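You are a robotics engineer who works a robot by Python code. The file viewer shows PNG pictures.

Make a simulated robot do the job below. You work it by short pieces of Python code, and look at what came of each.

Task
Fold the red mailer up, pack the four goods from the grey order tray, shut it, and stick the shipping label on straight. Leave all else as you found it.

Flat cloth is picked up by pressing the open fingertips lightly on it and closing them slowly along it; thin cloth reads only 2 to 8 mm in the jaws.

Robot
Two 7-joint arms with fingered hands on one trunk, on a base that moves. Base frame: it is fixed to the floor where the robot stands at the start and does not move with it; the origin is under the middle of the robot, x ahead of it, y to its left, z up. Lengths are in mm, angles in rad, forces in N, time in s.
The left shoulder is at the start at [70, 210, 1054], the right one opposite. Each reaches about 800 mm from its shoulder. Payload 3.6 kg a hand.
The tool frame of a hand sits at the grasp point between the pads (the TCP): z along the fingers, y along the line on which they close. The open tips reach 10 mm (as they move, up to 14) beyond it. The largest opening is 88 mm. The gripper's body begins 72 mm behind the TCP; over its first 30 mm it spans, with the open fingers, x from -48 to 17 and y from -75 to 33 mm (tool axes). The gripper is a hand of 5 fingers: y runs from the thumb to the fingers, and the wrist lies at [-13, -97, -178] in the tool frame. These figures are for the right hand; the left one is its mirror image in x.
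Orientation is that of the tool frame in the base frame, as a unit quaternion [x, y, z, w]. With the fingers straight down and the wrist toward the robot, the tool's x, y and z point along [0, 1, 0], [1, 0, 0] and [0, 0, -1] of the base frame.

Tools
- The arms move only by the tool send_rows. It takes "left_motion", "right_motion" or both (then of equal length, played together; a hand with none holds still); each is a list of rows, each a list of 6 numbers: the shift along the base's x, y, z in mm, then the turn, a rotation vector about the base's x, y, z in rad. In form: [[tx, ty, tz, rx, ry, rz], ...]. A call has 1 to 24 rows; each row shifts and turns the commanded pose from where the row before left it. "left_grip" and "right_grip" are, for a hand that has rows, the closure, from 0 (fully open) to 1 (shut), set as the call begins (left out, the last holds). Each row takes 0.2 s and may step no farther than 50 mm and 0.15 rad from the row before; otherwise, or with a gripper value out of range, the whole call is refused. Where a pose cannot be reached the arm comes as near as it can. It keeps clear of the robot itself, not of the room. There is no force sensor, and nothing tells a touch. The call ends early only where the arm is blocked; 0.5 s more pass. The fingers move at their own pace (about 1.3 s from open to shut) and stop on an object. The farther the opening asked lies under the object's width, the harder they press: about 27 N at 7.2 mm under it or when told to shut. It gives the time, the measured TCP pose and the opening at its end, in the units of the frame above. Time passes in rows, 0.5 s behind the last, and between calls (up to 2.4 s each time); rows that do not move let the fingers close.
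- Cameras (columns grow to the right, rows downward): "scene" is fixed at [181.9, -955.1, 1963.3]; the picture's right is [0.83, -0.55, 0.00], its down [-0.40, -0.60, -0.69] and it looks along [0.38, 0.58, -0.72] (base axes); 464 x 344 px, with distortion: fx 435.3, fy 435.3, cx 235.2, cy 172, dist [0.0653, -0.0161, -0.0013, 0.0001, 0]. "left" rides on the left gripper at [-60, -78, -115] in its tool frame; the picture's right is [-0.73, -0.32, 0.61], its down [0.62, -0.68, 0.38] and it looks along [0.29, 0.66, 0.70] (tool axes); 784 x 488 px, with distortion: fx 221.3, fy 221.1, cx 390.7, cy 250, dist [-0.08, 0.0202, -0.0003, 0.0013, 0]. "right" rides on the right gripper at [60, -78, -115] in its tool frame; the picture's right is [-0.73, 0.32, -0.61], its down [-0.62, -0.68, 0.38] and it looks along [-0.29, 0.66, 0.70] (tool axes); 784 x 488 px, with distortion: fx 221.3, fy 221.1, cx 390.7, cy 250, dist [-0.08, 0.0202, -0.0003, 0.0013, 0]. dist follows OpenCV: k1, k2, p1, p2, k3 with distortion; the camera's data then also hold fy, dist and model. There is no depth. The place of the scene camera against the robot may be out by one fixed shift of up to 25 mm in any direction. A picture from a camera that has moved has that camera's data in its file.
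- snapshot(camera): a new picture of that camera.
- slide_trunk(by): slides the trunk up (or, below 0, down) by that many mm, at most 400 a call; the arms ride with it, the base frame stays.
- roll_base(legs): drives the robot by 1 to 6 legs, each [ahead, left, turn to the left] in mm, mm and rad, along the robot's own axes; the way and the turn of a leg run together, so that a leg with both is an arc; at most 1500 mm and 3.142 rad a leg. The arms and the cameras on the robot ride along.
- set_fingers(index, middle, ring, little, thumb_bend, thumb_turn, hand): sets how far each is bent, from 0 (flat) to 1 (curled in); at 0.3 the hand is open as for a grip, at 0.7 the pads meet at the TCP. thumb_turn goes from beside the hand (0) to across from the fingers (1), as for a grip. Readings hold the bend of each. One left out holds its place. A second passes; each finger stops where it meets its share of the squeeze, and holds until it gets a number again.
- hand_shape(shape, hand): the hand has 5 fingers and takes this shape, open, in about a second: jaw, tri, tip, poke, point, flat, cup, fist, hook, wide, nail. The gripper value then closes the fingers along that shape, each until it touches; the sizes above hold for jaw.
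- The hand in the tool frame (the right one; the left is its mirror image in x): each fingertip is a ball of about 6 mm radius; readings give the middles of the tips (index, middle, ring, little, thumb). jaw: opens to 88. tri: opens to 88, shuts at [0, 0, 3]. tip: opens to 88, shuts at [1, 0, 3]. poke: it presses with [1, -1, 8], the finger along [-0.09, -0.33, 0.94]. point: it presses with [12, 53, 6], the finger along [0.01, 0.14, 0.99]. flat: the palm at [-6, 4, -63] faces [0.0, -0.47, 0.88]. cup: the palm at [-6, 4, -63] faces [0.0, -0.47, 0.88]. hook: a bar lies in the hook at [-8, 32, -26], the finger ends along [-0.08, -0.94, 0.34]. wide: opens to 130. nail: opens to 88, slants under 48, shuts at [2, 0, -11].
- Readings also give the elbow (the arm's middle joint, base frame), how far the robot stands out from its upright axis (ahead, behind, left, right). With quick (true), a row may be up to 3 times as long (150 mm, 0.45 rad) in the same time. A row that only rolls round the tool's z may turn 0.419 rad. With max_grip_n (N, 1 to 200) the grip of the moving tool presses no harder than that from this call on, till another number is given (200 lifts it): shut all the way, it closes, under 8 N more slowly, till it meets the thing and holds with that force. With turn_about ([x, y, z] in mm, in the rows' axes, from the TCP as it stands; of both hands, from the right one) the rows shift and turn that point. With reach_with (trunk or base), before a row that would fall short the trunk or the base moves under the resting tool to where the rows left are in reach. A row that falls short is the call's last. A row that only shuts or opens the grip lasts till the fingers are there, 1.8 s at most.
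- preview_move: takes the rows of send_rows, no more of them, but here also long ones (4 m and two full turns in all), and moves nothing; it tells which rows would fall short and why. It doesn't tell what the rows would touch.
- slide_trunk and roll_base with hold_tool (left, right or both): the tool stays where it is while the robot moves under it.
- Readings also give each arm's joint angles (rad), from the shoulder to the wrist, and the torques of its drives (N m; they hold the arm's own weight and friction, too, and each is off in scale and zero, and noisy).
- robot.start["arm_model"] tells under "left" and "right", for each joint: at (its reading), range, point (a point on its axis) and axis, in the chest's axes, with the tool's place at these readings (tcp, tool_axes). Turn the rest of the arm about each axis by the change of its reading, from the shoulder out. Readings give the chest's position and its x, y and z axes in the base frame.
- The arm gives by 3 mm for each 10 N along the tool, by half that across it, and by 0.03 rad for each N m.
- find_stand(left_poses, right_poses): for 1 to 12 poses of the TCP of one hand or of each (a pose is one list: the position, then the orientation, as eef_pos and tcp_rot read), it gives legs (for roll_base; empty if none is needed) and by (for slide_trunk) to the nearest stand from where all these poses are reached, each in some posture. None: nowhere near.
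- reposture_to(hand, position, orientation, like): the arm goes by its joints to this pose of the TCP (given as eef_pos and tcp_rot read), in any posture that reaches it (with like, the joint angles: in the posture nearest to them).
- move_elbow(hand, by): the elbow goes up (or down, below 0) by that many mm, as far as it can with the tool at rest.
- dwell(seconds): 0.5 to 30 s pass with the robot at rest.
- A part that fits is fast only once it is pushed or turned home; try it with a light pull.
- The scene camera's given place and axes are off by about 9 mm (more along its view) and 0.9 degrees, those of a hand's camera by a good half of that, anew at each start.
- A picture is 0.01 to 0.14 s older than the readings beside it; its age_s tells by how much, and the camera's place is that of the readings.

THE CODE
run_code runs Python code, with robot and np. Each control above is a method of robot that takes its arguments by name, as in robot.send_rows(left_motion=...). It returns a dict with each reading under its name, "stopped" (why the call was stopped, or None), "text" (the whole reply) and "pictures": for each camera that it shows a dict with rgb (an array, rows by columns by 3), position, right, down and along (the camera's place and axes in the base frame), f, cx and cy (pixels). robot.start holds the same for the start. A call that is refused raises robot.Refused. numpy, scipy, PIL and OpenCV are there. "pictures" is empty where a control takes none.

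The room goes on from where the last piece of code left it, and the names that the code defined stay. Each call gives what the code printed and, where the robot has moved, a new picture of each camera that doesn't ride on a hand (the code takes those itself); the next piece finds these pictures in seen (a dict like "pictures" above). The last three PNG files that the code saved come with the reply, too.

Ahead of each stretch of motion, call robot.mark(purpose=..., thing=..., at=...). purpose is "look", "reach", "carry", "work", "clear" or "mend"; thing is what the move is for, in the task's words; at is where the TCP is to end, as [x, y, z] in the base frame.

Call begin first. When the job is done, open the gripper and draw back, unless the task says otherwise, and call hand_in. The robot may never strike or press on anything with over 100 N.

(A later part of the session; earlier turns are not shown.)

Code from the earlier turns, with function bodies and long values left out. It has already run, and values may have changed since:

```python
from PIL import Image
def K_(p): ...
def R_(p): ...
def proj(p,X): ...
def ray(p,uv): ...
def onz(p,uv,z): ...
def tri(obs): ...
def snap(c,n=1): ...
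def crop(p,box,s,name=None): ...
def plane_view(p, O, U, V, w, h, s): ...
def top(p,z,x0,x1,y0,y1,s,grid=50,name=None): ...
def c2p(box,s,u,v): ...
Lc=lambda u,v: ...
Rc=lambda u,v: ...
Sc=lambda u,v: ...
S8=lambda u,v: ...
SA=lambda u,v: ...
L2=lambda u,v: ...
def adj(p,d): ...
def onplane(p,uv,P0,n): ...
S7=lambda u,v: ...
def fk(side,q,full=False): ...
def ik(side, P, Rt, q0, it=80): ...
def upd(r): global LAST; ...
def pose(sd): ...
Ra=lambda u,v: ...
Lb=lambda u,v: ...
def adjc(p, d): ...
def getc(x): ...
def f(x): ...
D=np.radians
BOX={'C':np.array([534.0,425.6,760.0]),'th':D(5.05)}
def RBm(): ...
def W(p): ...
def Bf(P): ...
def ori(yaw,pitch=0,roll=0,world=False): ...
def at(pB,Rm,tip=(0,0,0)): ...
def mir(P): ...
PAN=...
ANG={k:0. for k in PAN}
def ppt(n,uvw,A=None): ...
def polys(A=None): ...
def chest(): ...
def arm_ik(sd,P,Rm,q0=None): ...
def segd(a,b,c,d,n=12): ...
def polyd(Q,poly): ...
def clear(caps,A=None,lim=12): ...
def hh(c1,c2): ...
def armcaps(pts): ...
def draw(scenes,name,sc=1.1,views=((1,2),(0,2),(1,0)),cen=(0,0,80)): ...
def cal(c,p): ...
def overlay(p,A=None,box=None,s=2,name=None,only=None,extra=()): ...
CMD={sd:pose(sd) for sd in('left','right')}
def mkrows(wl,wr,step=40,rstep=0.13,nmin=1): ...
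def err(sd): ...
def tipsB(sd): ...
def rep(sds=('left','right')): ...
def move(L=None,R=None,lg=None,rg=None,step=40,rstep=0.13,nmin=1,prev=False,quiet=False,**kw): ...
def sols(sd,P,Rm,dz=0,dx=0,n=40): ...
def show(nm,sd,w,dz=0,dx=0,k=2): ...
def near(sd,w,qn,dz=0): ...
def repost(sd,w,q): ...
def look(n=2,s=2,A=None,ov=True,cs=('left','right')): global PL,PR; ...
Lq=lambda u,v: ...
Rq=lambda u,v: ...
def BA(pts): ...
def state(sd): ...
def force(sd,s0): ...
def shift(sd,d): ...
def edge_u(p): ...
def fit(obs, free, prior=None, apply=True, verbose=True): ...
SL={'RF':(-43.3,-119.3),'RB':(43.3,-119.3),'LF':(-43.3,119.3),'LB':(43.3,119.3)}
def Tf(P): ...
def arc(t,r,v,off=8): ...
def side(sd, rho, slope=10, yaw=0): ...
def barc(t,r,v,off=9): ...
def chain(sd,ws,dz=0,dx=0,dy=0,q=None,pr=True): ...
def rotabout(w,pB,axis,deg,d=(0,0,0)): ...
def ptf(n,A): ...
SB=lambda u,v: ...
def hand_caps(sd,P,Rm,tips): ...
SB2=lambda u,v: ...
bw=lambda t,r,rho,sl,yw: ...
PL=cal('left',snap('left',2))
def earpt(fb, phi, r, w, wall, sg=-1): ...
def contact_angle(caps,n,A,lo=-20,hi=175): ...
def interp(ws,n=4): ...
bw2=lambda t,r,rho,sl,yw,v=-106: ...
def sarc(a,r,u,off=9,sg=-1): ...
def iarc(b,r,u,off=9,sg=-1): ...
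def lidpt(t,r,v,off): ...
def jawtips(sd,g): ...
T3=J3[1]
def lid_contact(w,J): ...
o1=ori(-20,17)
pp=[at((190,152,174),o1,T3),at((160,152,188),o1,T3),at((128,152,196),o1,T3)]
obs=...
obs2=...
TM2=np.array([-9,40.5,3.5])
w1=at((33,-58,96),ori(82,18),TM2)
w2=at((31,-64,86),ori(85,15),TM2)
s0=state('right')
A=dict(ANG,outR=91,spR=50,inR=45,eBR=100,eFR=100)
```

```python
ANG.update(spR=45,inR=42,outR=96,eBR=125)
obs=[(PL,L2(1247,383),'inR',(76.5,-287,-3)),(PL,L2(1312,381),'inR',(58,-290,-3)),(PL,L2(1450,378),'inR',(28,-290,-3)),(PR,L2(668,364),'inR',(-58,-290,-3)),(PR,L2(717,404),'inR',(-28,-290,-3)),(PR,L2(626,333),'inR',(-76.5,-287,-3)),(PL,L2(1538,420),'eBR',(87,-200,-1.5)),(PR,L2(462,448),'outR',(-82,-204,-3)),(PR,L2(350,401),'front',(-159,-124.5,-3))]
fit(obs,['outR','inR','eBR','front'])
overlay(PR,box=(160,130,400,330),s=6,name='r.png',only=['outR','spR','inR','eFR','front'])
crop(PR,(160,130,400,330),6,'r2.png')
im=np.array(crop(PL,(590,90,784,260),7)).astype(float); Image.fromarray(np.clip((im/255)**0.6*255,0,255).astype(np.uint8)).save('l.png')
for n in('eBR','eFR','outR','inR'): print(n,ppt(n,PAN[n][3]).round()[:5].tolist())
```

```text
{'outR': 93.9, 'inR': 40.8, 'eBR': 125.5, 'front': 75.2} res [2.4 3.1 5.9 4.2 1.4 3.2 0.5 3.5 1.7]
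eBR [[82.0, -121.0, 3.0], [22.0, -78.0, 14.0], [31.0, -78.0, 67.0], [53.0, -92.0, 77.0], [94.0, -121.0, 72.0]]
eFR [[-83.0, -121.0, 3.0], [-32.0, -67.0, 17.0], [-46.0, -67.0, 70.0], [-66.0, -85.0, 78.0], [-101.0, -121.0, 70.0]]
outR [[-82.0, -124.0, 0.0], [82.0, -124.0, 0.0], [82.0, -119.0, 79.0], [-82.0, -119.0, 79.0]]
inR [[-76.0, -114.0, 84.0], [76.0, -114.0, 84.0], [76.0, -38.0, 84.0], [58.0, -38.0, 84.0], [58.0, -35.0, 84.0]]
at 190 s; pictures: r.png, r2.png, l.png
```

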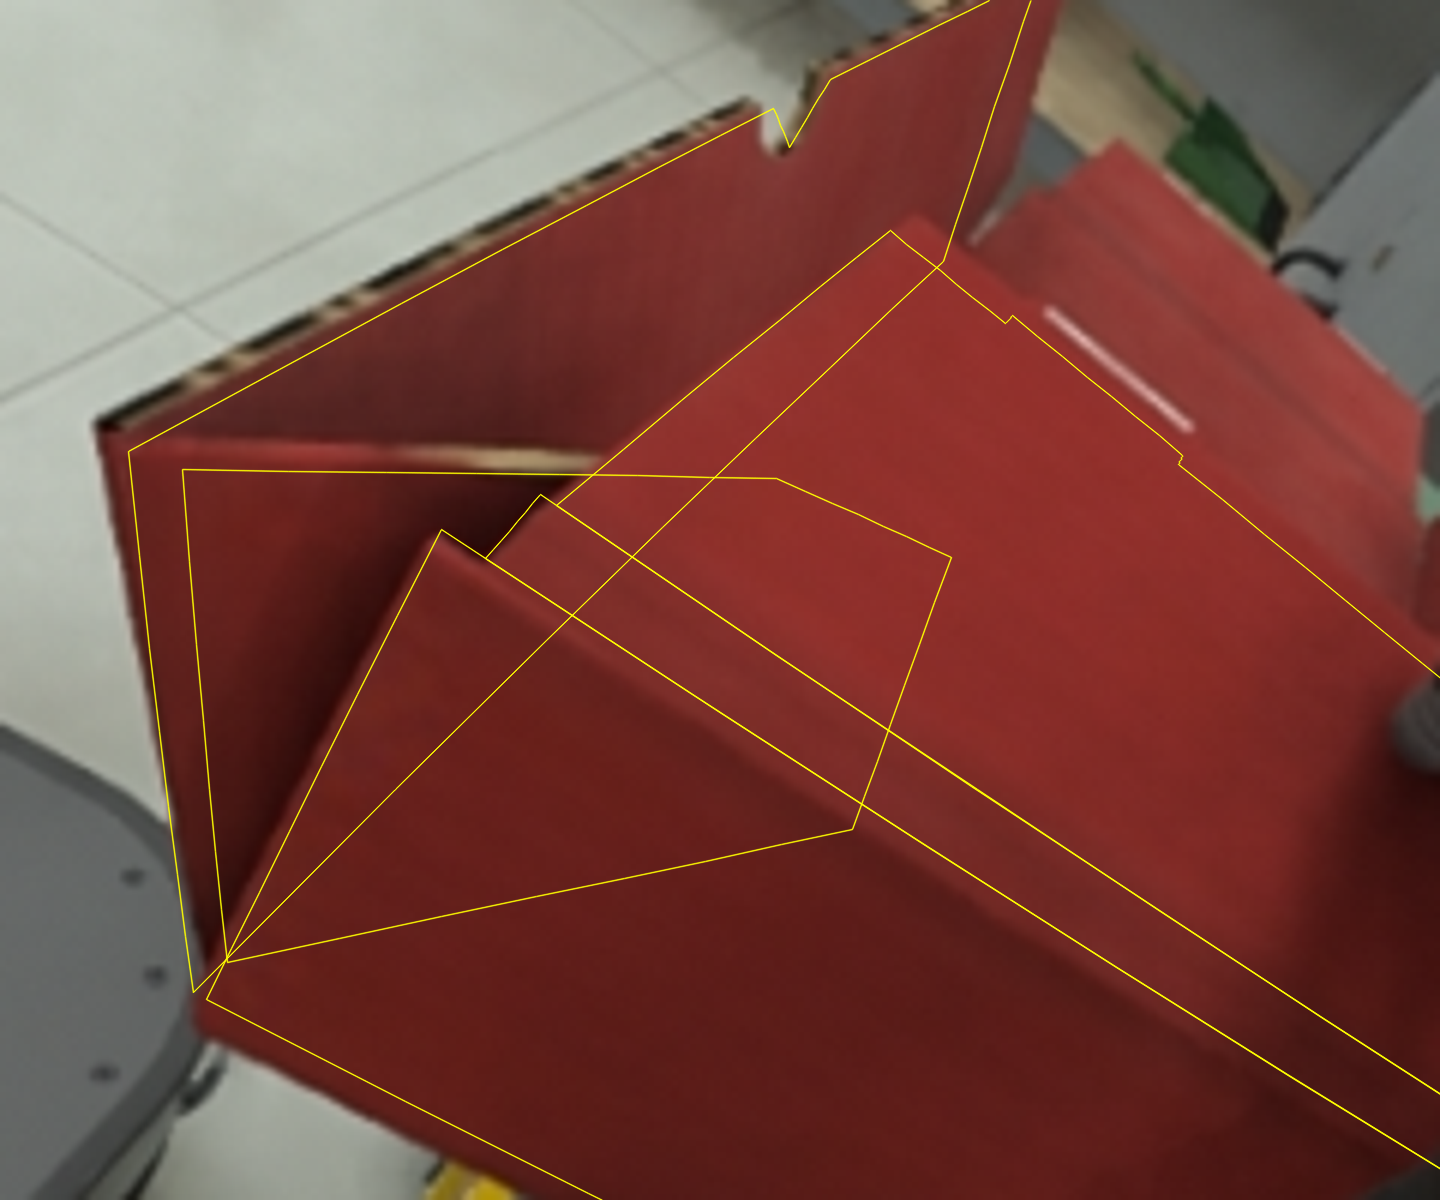

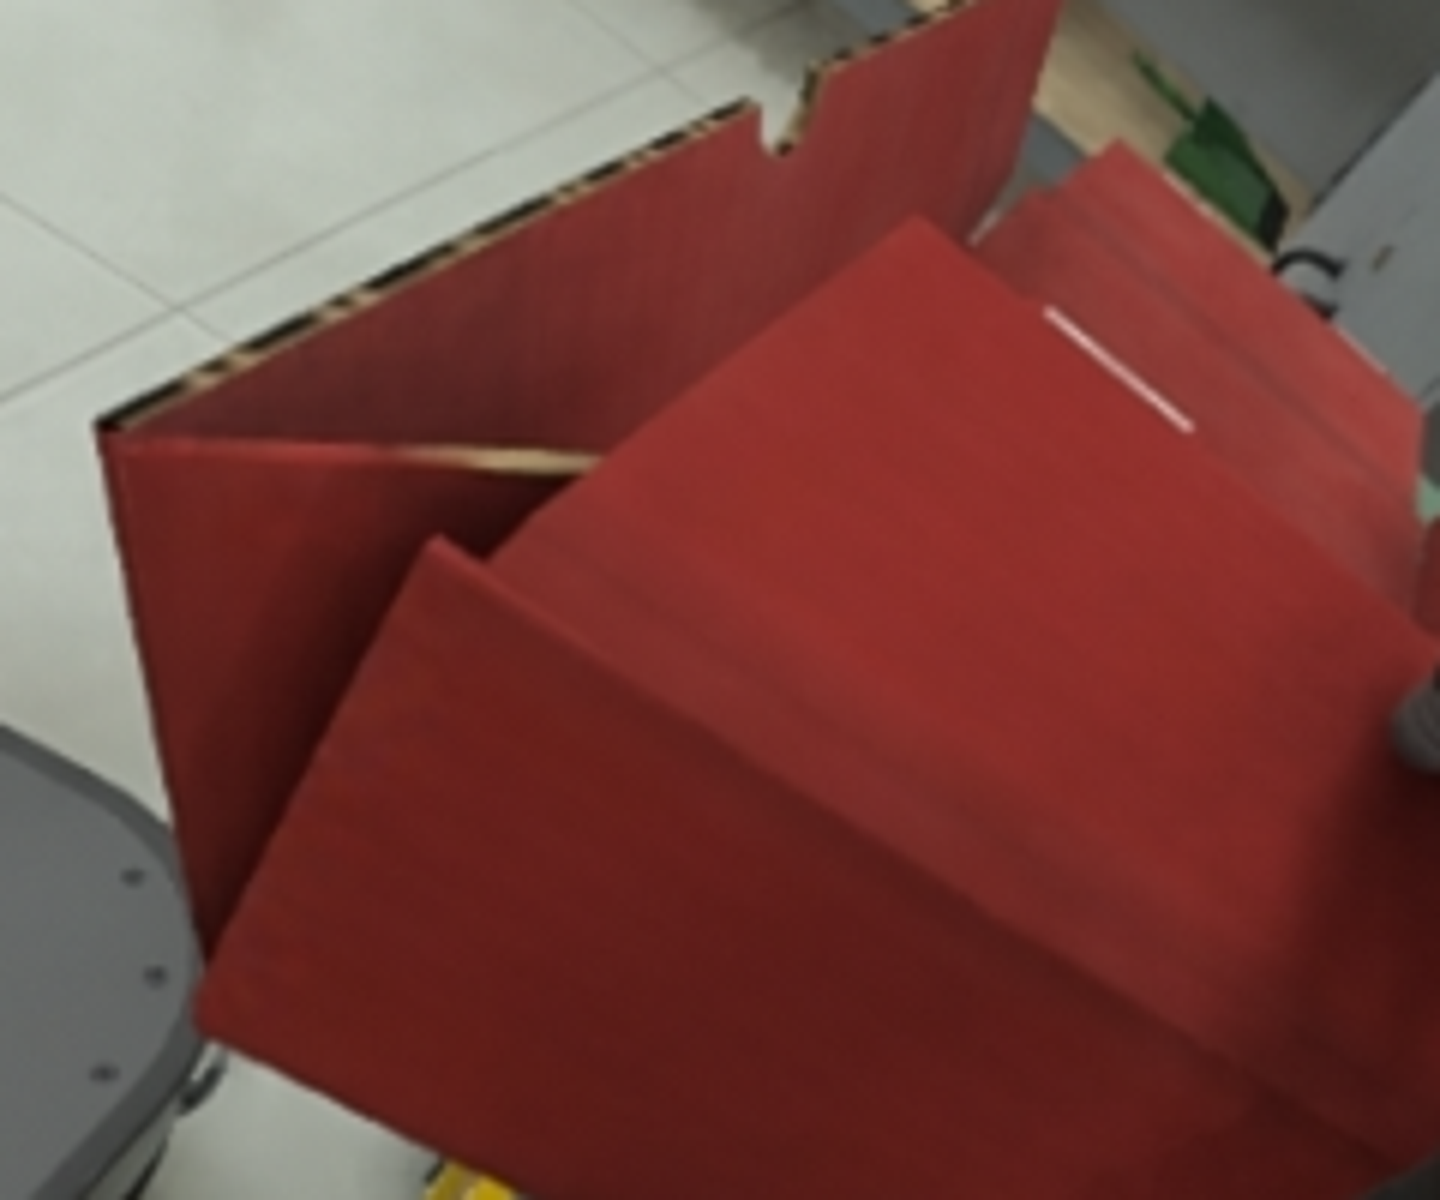

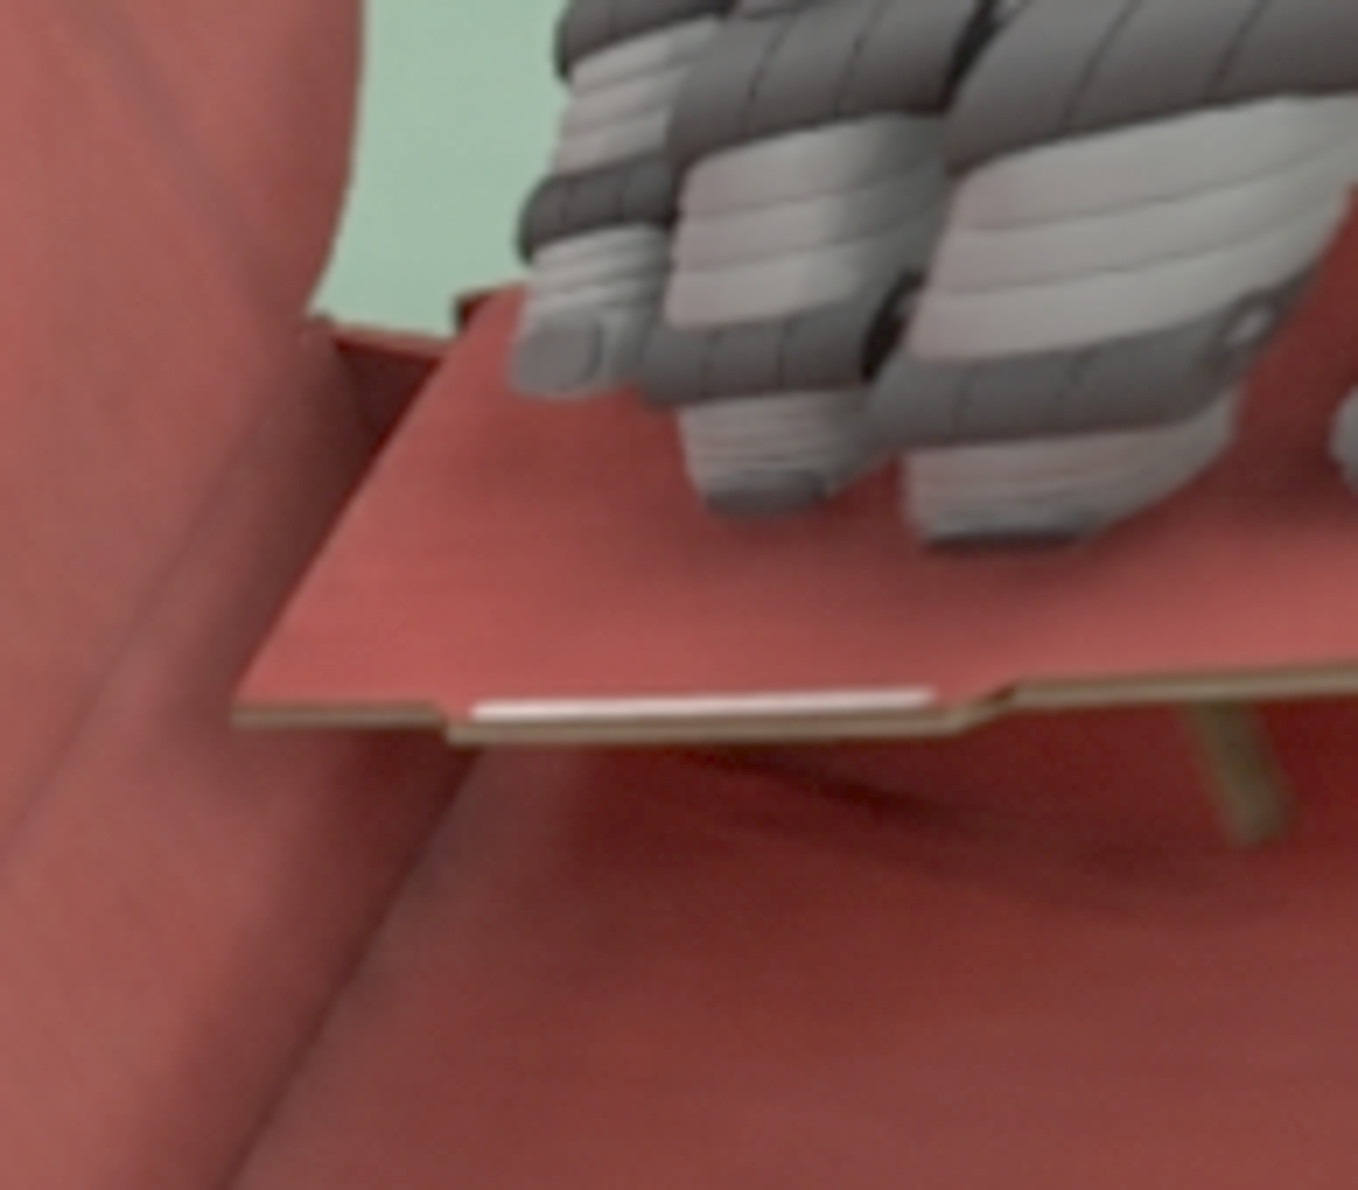

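```python
ws=[at((31,-64,94),ori(86,15),TM2),at((31,-72,94),ori(87,15),TM2),at((31,-79,93),ori(88,15),TM2)]
robot.mark(purpose='mend',thing='red mailer right ears',at=ws[-1][0].round().tolist())
move(R=ws,step=5,rstep=0.06)
print(force('right',s0))
A=dict(ANG,outR=86,spR=45,inR=45,eBR=100,eFR=100)
look(A=A); print(tipsB('right'))
```

```text
right B [  20.9 -118.4   85.8] err [ 0.3  0.3 -0.1] [ 0.1  0.1 -0.2] open 71.0 q [0.22, 0.723, -0.546, 1.97, 1.443, -1.122, -0.948]
(array([ 0.9,  3.1, -0.8]), array([  3.6, -32.5,  -4.1]))
[[  17.9  -78.    94.1]
 [  31.2  -77.9   93.3]
 [  46.   -78.4   96.9]
 [  59.   -82.1  109.4]
 [  19.2 -158.2   72.3]]
at 192 s; pictures: scene, l.png, r.png
```

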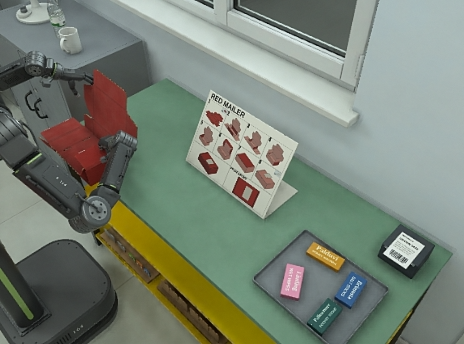

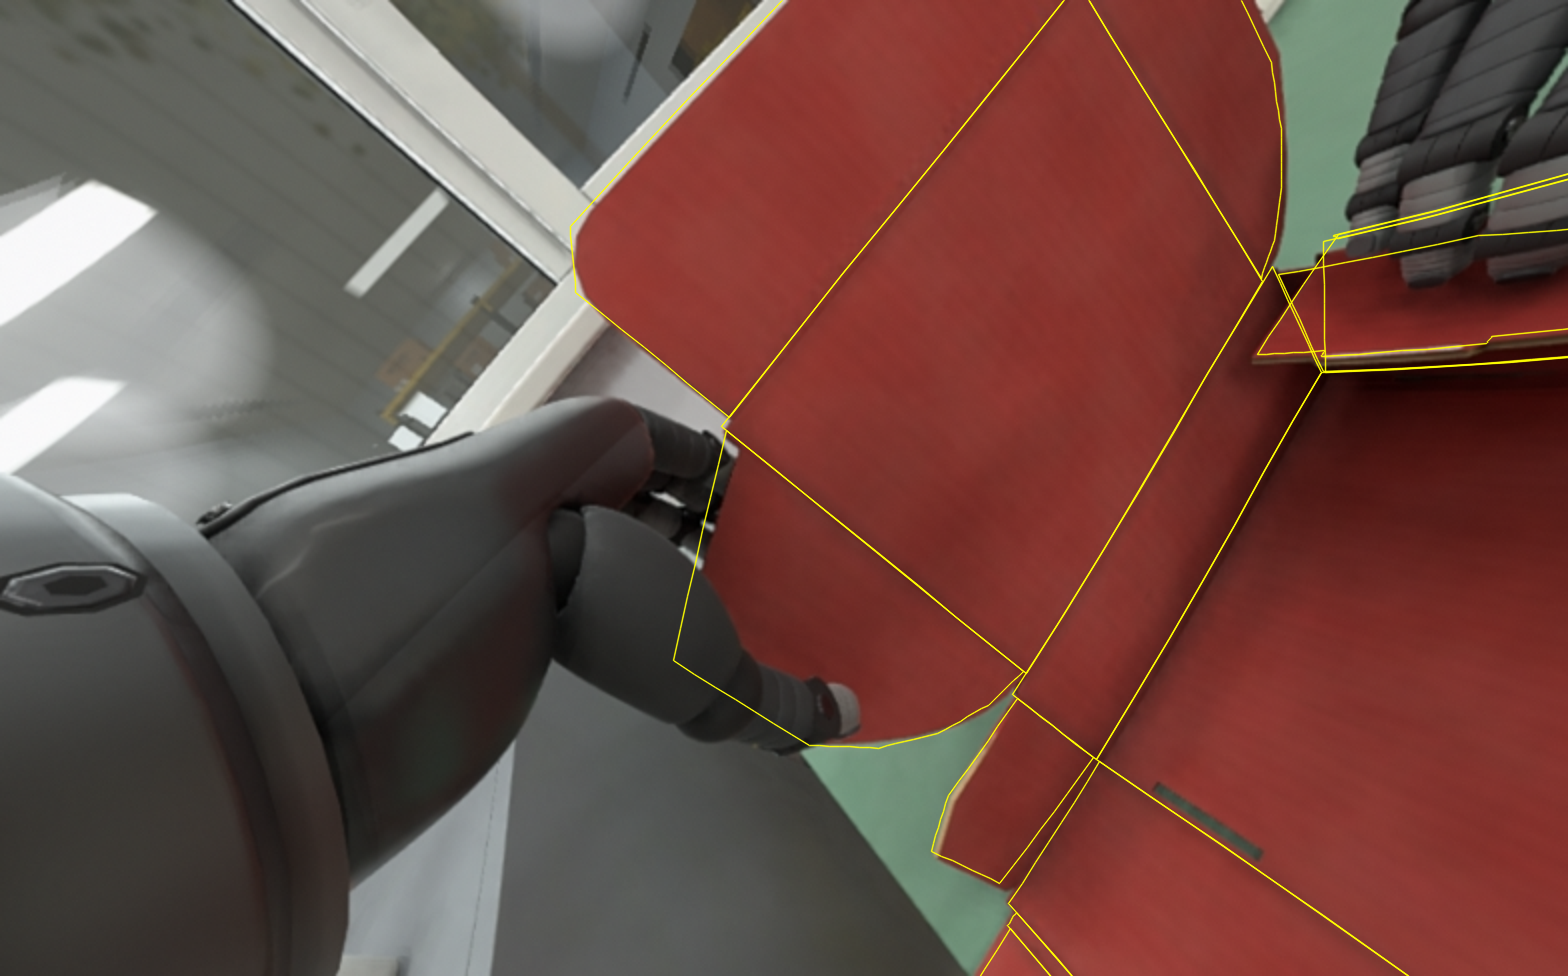

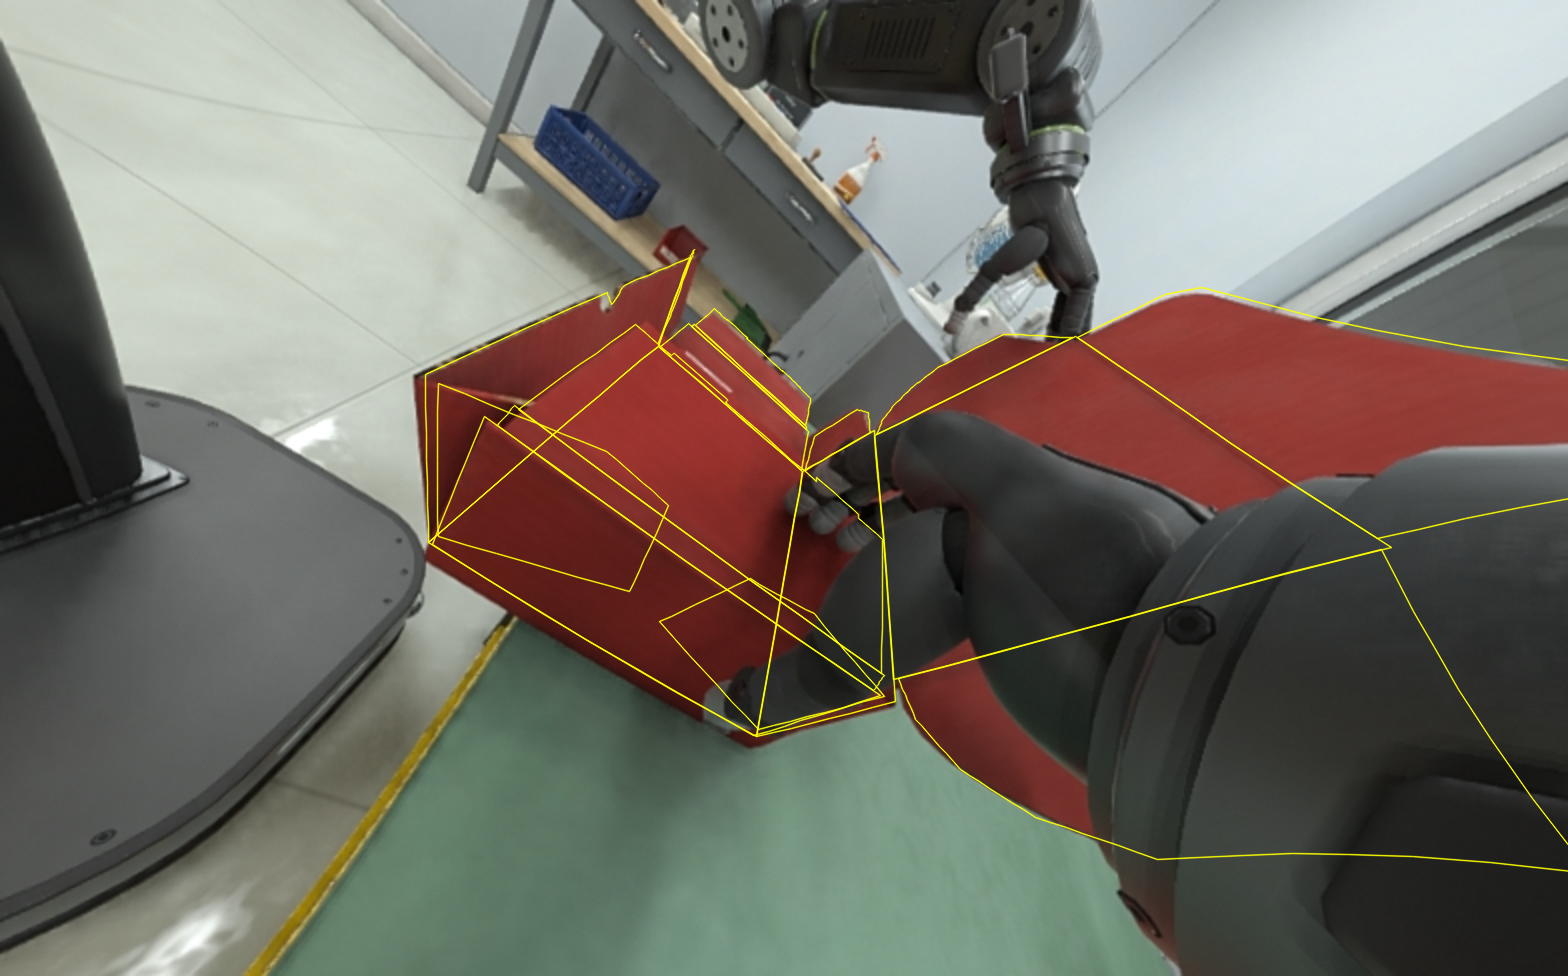

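```python
ANG.update(spR=45,inR=43,outR=88,eBR=100,eFR=110)
obs=[(PL,L2(1252,360),'inR',(76.5,-287,-3)),(PL,L2(1322,356),'inR',(58,-290,-3)),(PL,L2(1470,348),'inR',(28,-290,-3)),(PR,L2(685,351),'inR',(-58,-290,-3)),(PR,L2(732,392),'inR',(-28,-290,-3)),(PR,L2(416,376),'front',(-159,-124.5,-3))]
fit(obs,['outR','inR','front'])
overlay(PR,box=(190,140,350,300),s=8,name='r.png',only=['outR','spR','inR','eFR','front'])
crop(PR,(190,140,350,300),8,'r2.png')
im=np.array(crop(PL,(590,90,784,260),7)).astype(float); Image.fromarray(np.clip((im/255)**0.55*255,0,255).astype(np.uint8)).save('l.png')
for n in('eBR','eFR','outR','inR'): print(n,ppt(n,PAN[n][3]).round()[:5].tolist())
```

```text
{'outR': 88.8, 'inR': 42.7, 'front': 75.5} res [1.3 3.7 5.  3.7 0.3 3.2]
eBR [[82.0, -122.0, 3.0], [9.0, -109.0, 17.0], [18.0, -109.0, 70.0], [45.0, -113.0, 78.0], [94.0, -122.0, 72.0]]
eFR [[-82.0, -122.0, 3.0], [-14.0, -96.0, 22.0], [-27.0, -96.0, 74.0], [-53.0, -105.0, 81.0], [-100.0, -122.0, 71.0]]
outR [[-82.0, -124.0, 0.0], [82.0, -124.0, 0.0], [82.0, -126.0, 79.0], [-82.0, -126.0, 79.0]]
inR [[-76.0, -121.0, 85.0], [76.0, -121.0, 85.0], [76.0, -45.0, 89.0], [58.0, -45.0, 89.0], [58.0, -42.0, 89.0]]
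at 192 s; pictures: r.png, r2.png, l.png
```

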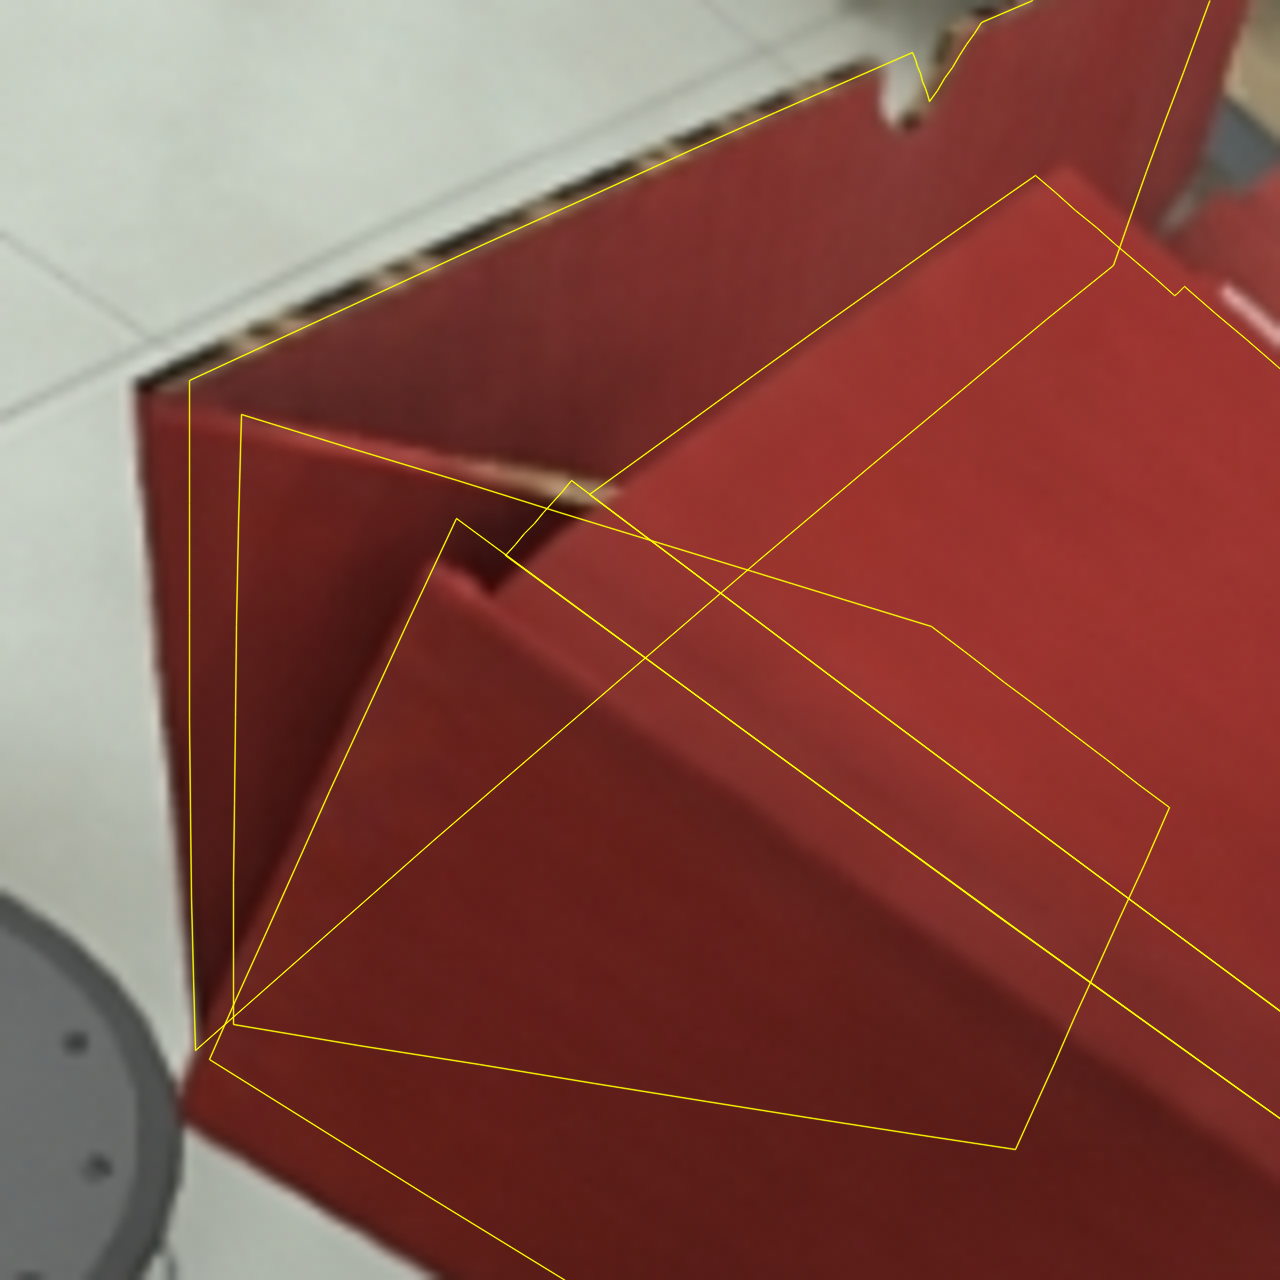

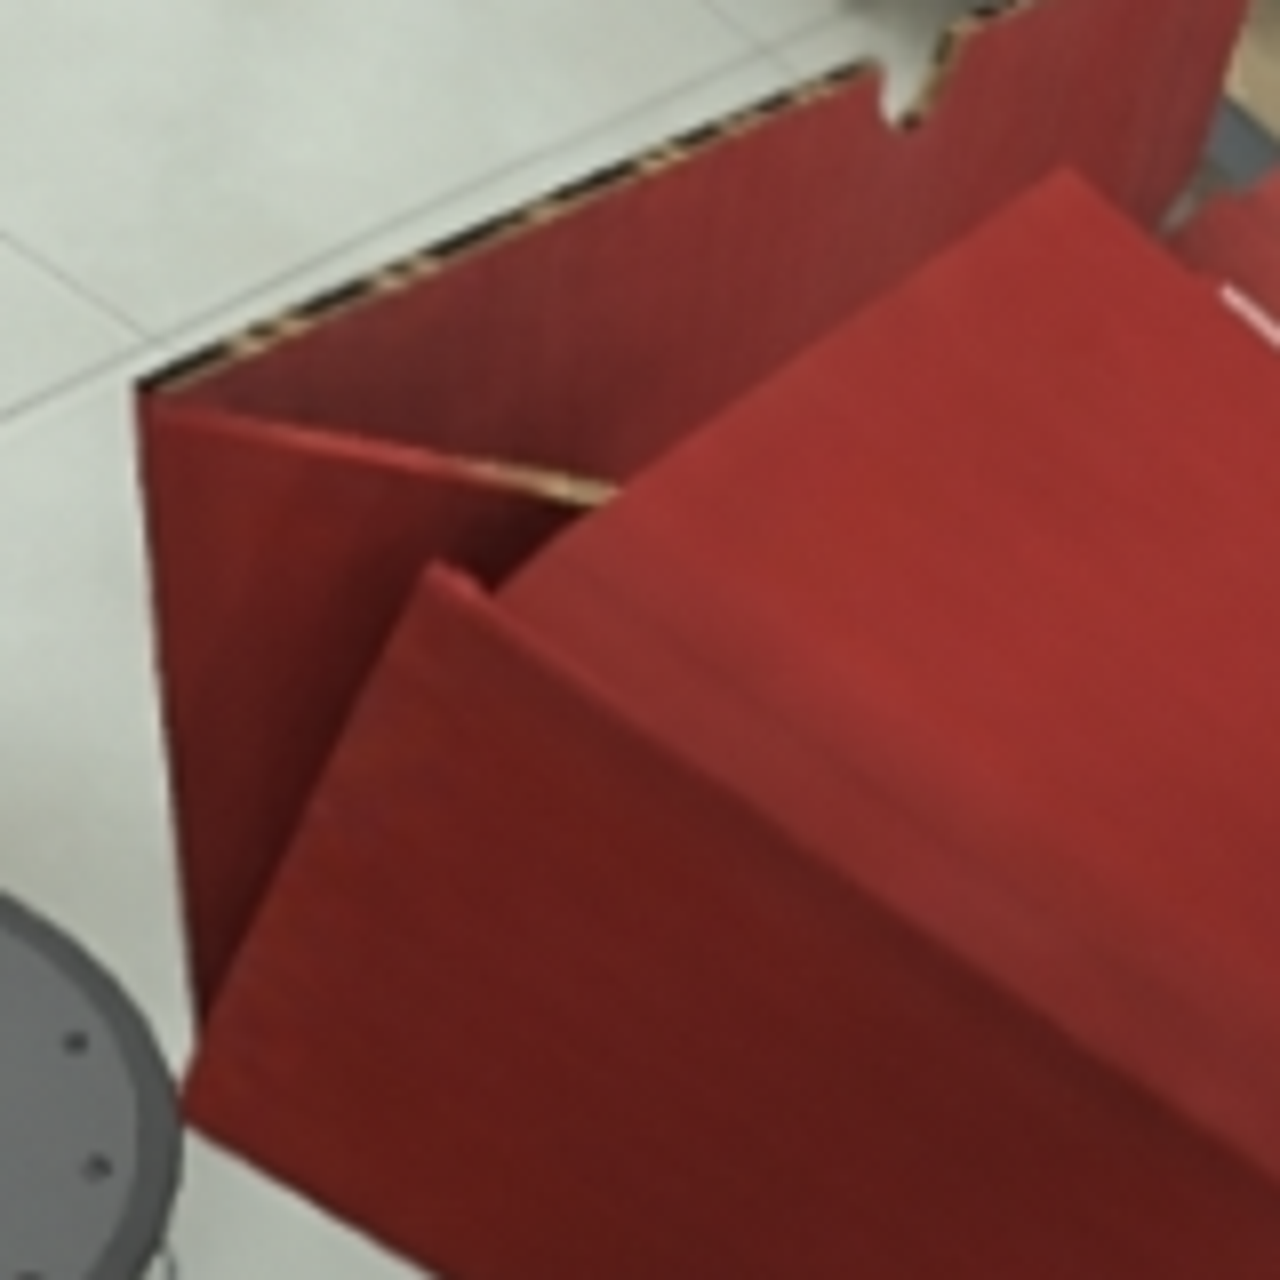

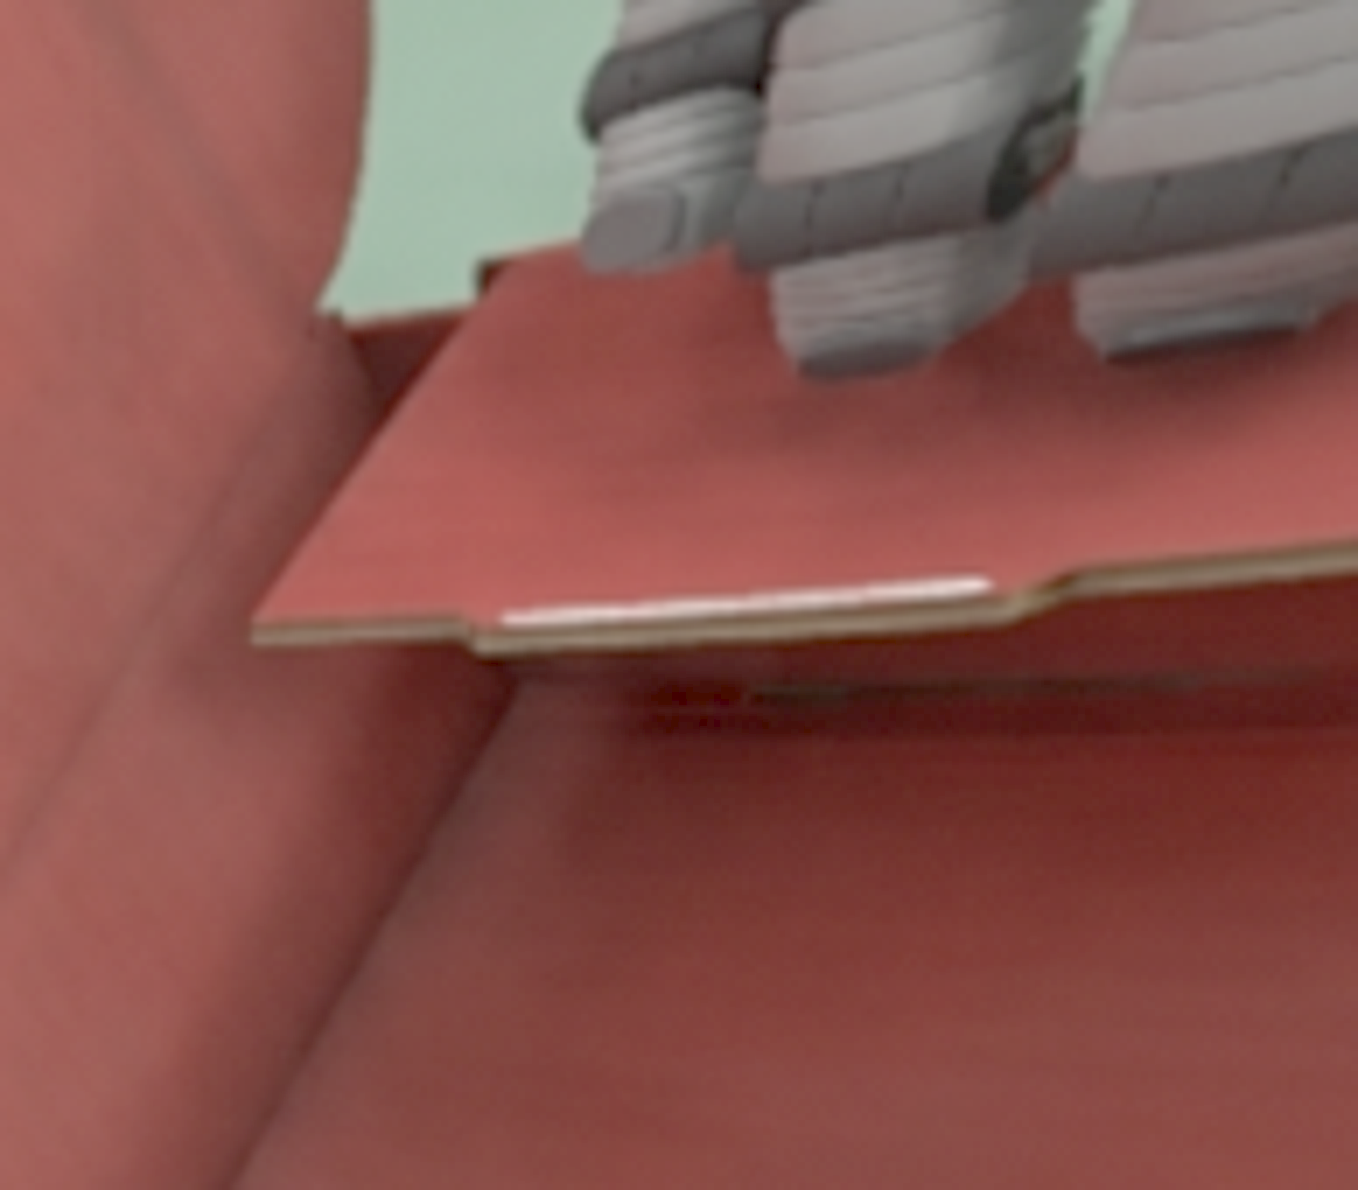

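```python
ws=[at((31,-82,87),ori(89,14),TM2),at((31,-86,80),ori(90,13),TM2)]
robot.mark(purpose='work',thing='red mailer right inner wall',at=ws[-1][0].round().tolist())
s1=state('right')
move(R=ws,L=[shift('left',(-3,0,1)),shift('left',(-14,0,2))],step=4,rstep=0.06)
print(force('right',s1))
A=dict(ANG,outR=86,spR=55,inR=52,eBR=95,eFR=100,back=84)
look(A=A); print(tipsB('right'))
```

```text
left B [100.9 144.  189.5] err [ 0.3  0.6 -2.2] [-0.   0.2  0. ] open 61.7 q [0.208, 0.778, -0.361, 2.288, 0.621, -1.108, 0.328]
right B [  22.9 -122.6   84.2] err [0.9 3.6 9.9] [ 1.6 -0.4  0.2] open 69.8 q [0.237, 0.724, -0.553, 1.936, 1.471, -1.143, -1.009]
(array([ 0.9,  8.6, 16.6]), array([ 3.3, -5.3, -4.4]))
[[  17.5  -84.1   90.9]
 [  31.4  -80.6   91.9]
 [  46.2  -81.6   95.2]
 [  59.2  -84.6  107.8]
 [  23.  -162.6   71. ]]
at 194 s; pictures: scene, l.png, r.png
```

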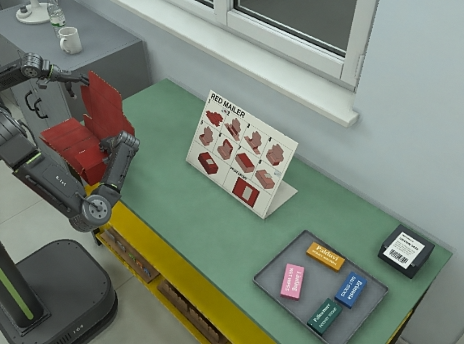

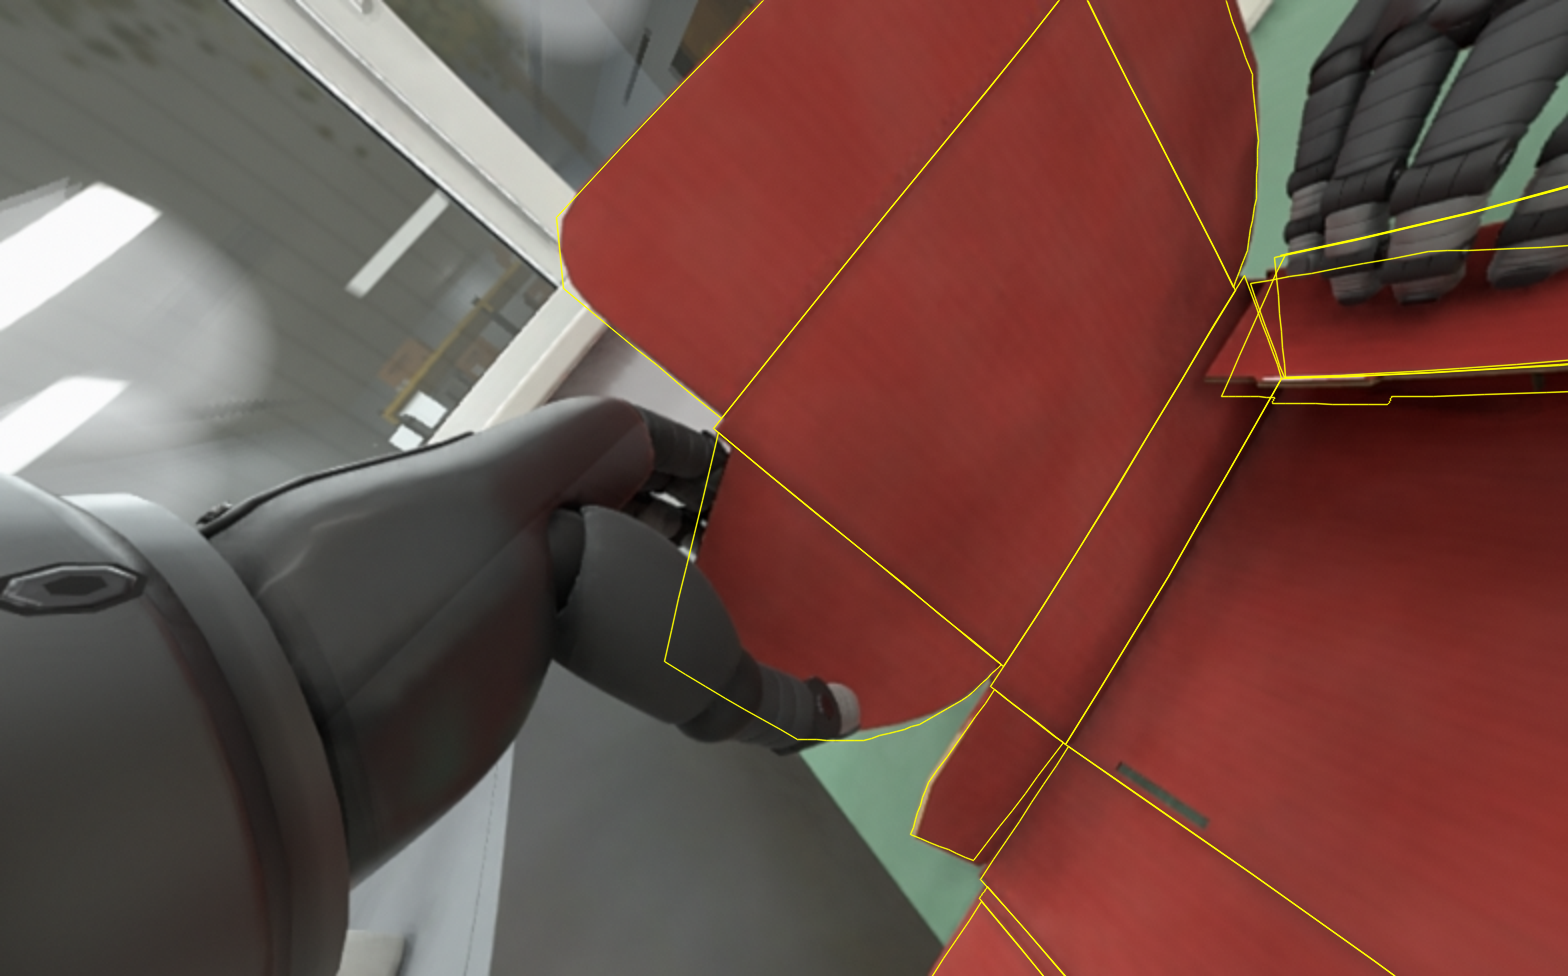

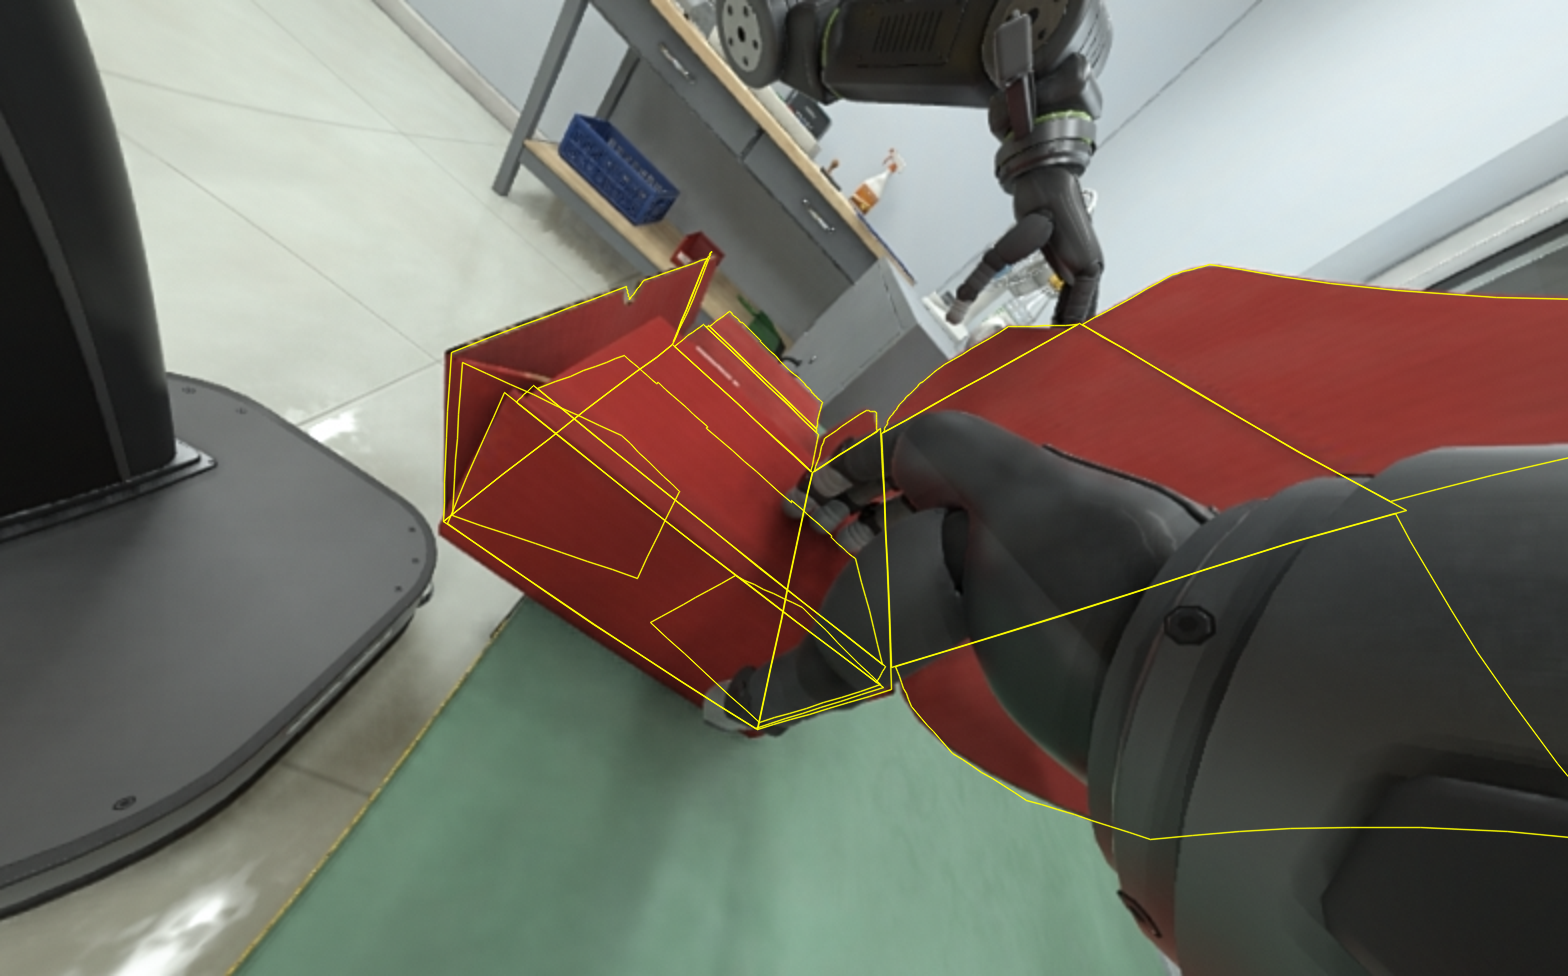

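```python
l1=shift('left',(-26,0,1))
robot.mark(purpose='work',thing='red mailer back wall',at=l1[0].round().tolist())
move(L=[l1],step=9)
upd(robot.dwell(seconds=25))
A=dict(ANG,outR=89,spR=45,inR=45,eBR=100,eFR=112,back=90,lid=-2)
look(A=A); print(tipsB('right')); print(force('right',s1))
```

```text
left B [ 75.3 142.7 191.9] err [ 0.8 -0.8 -0.8] [-0.   0.2  0. ] open 64.0 q [0.122, 0.817, -0.323, 2.379, 0.597, -1.11, 0.368]
[[  17.3  -84.7   91.2]
 [  31.5  -83.6   90.7]
 [  46.3  -84.5   94.7]
 [  59.3  -87.5  107.3]
 [  22.9 -165.4   70.3]]
(array([ 1.4,  2.4, 18.6]), array([ 4. , -7.2, -4. ]))
at 220 s; pictures: scene, l.png, r.png
```

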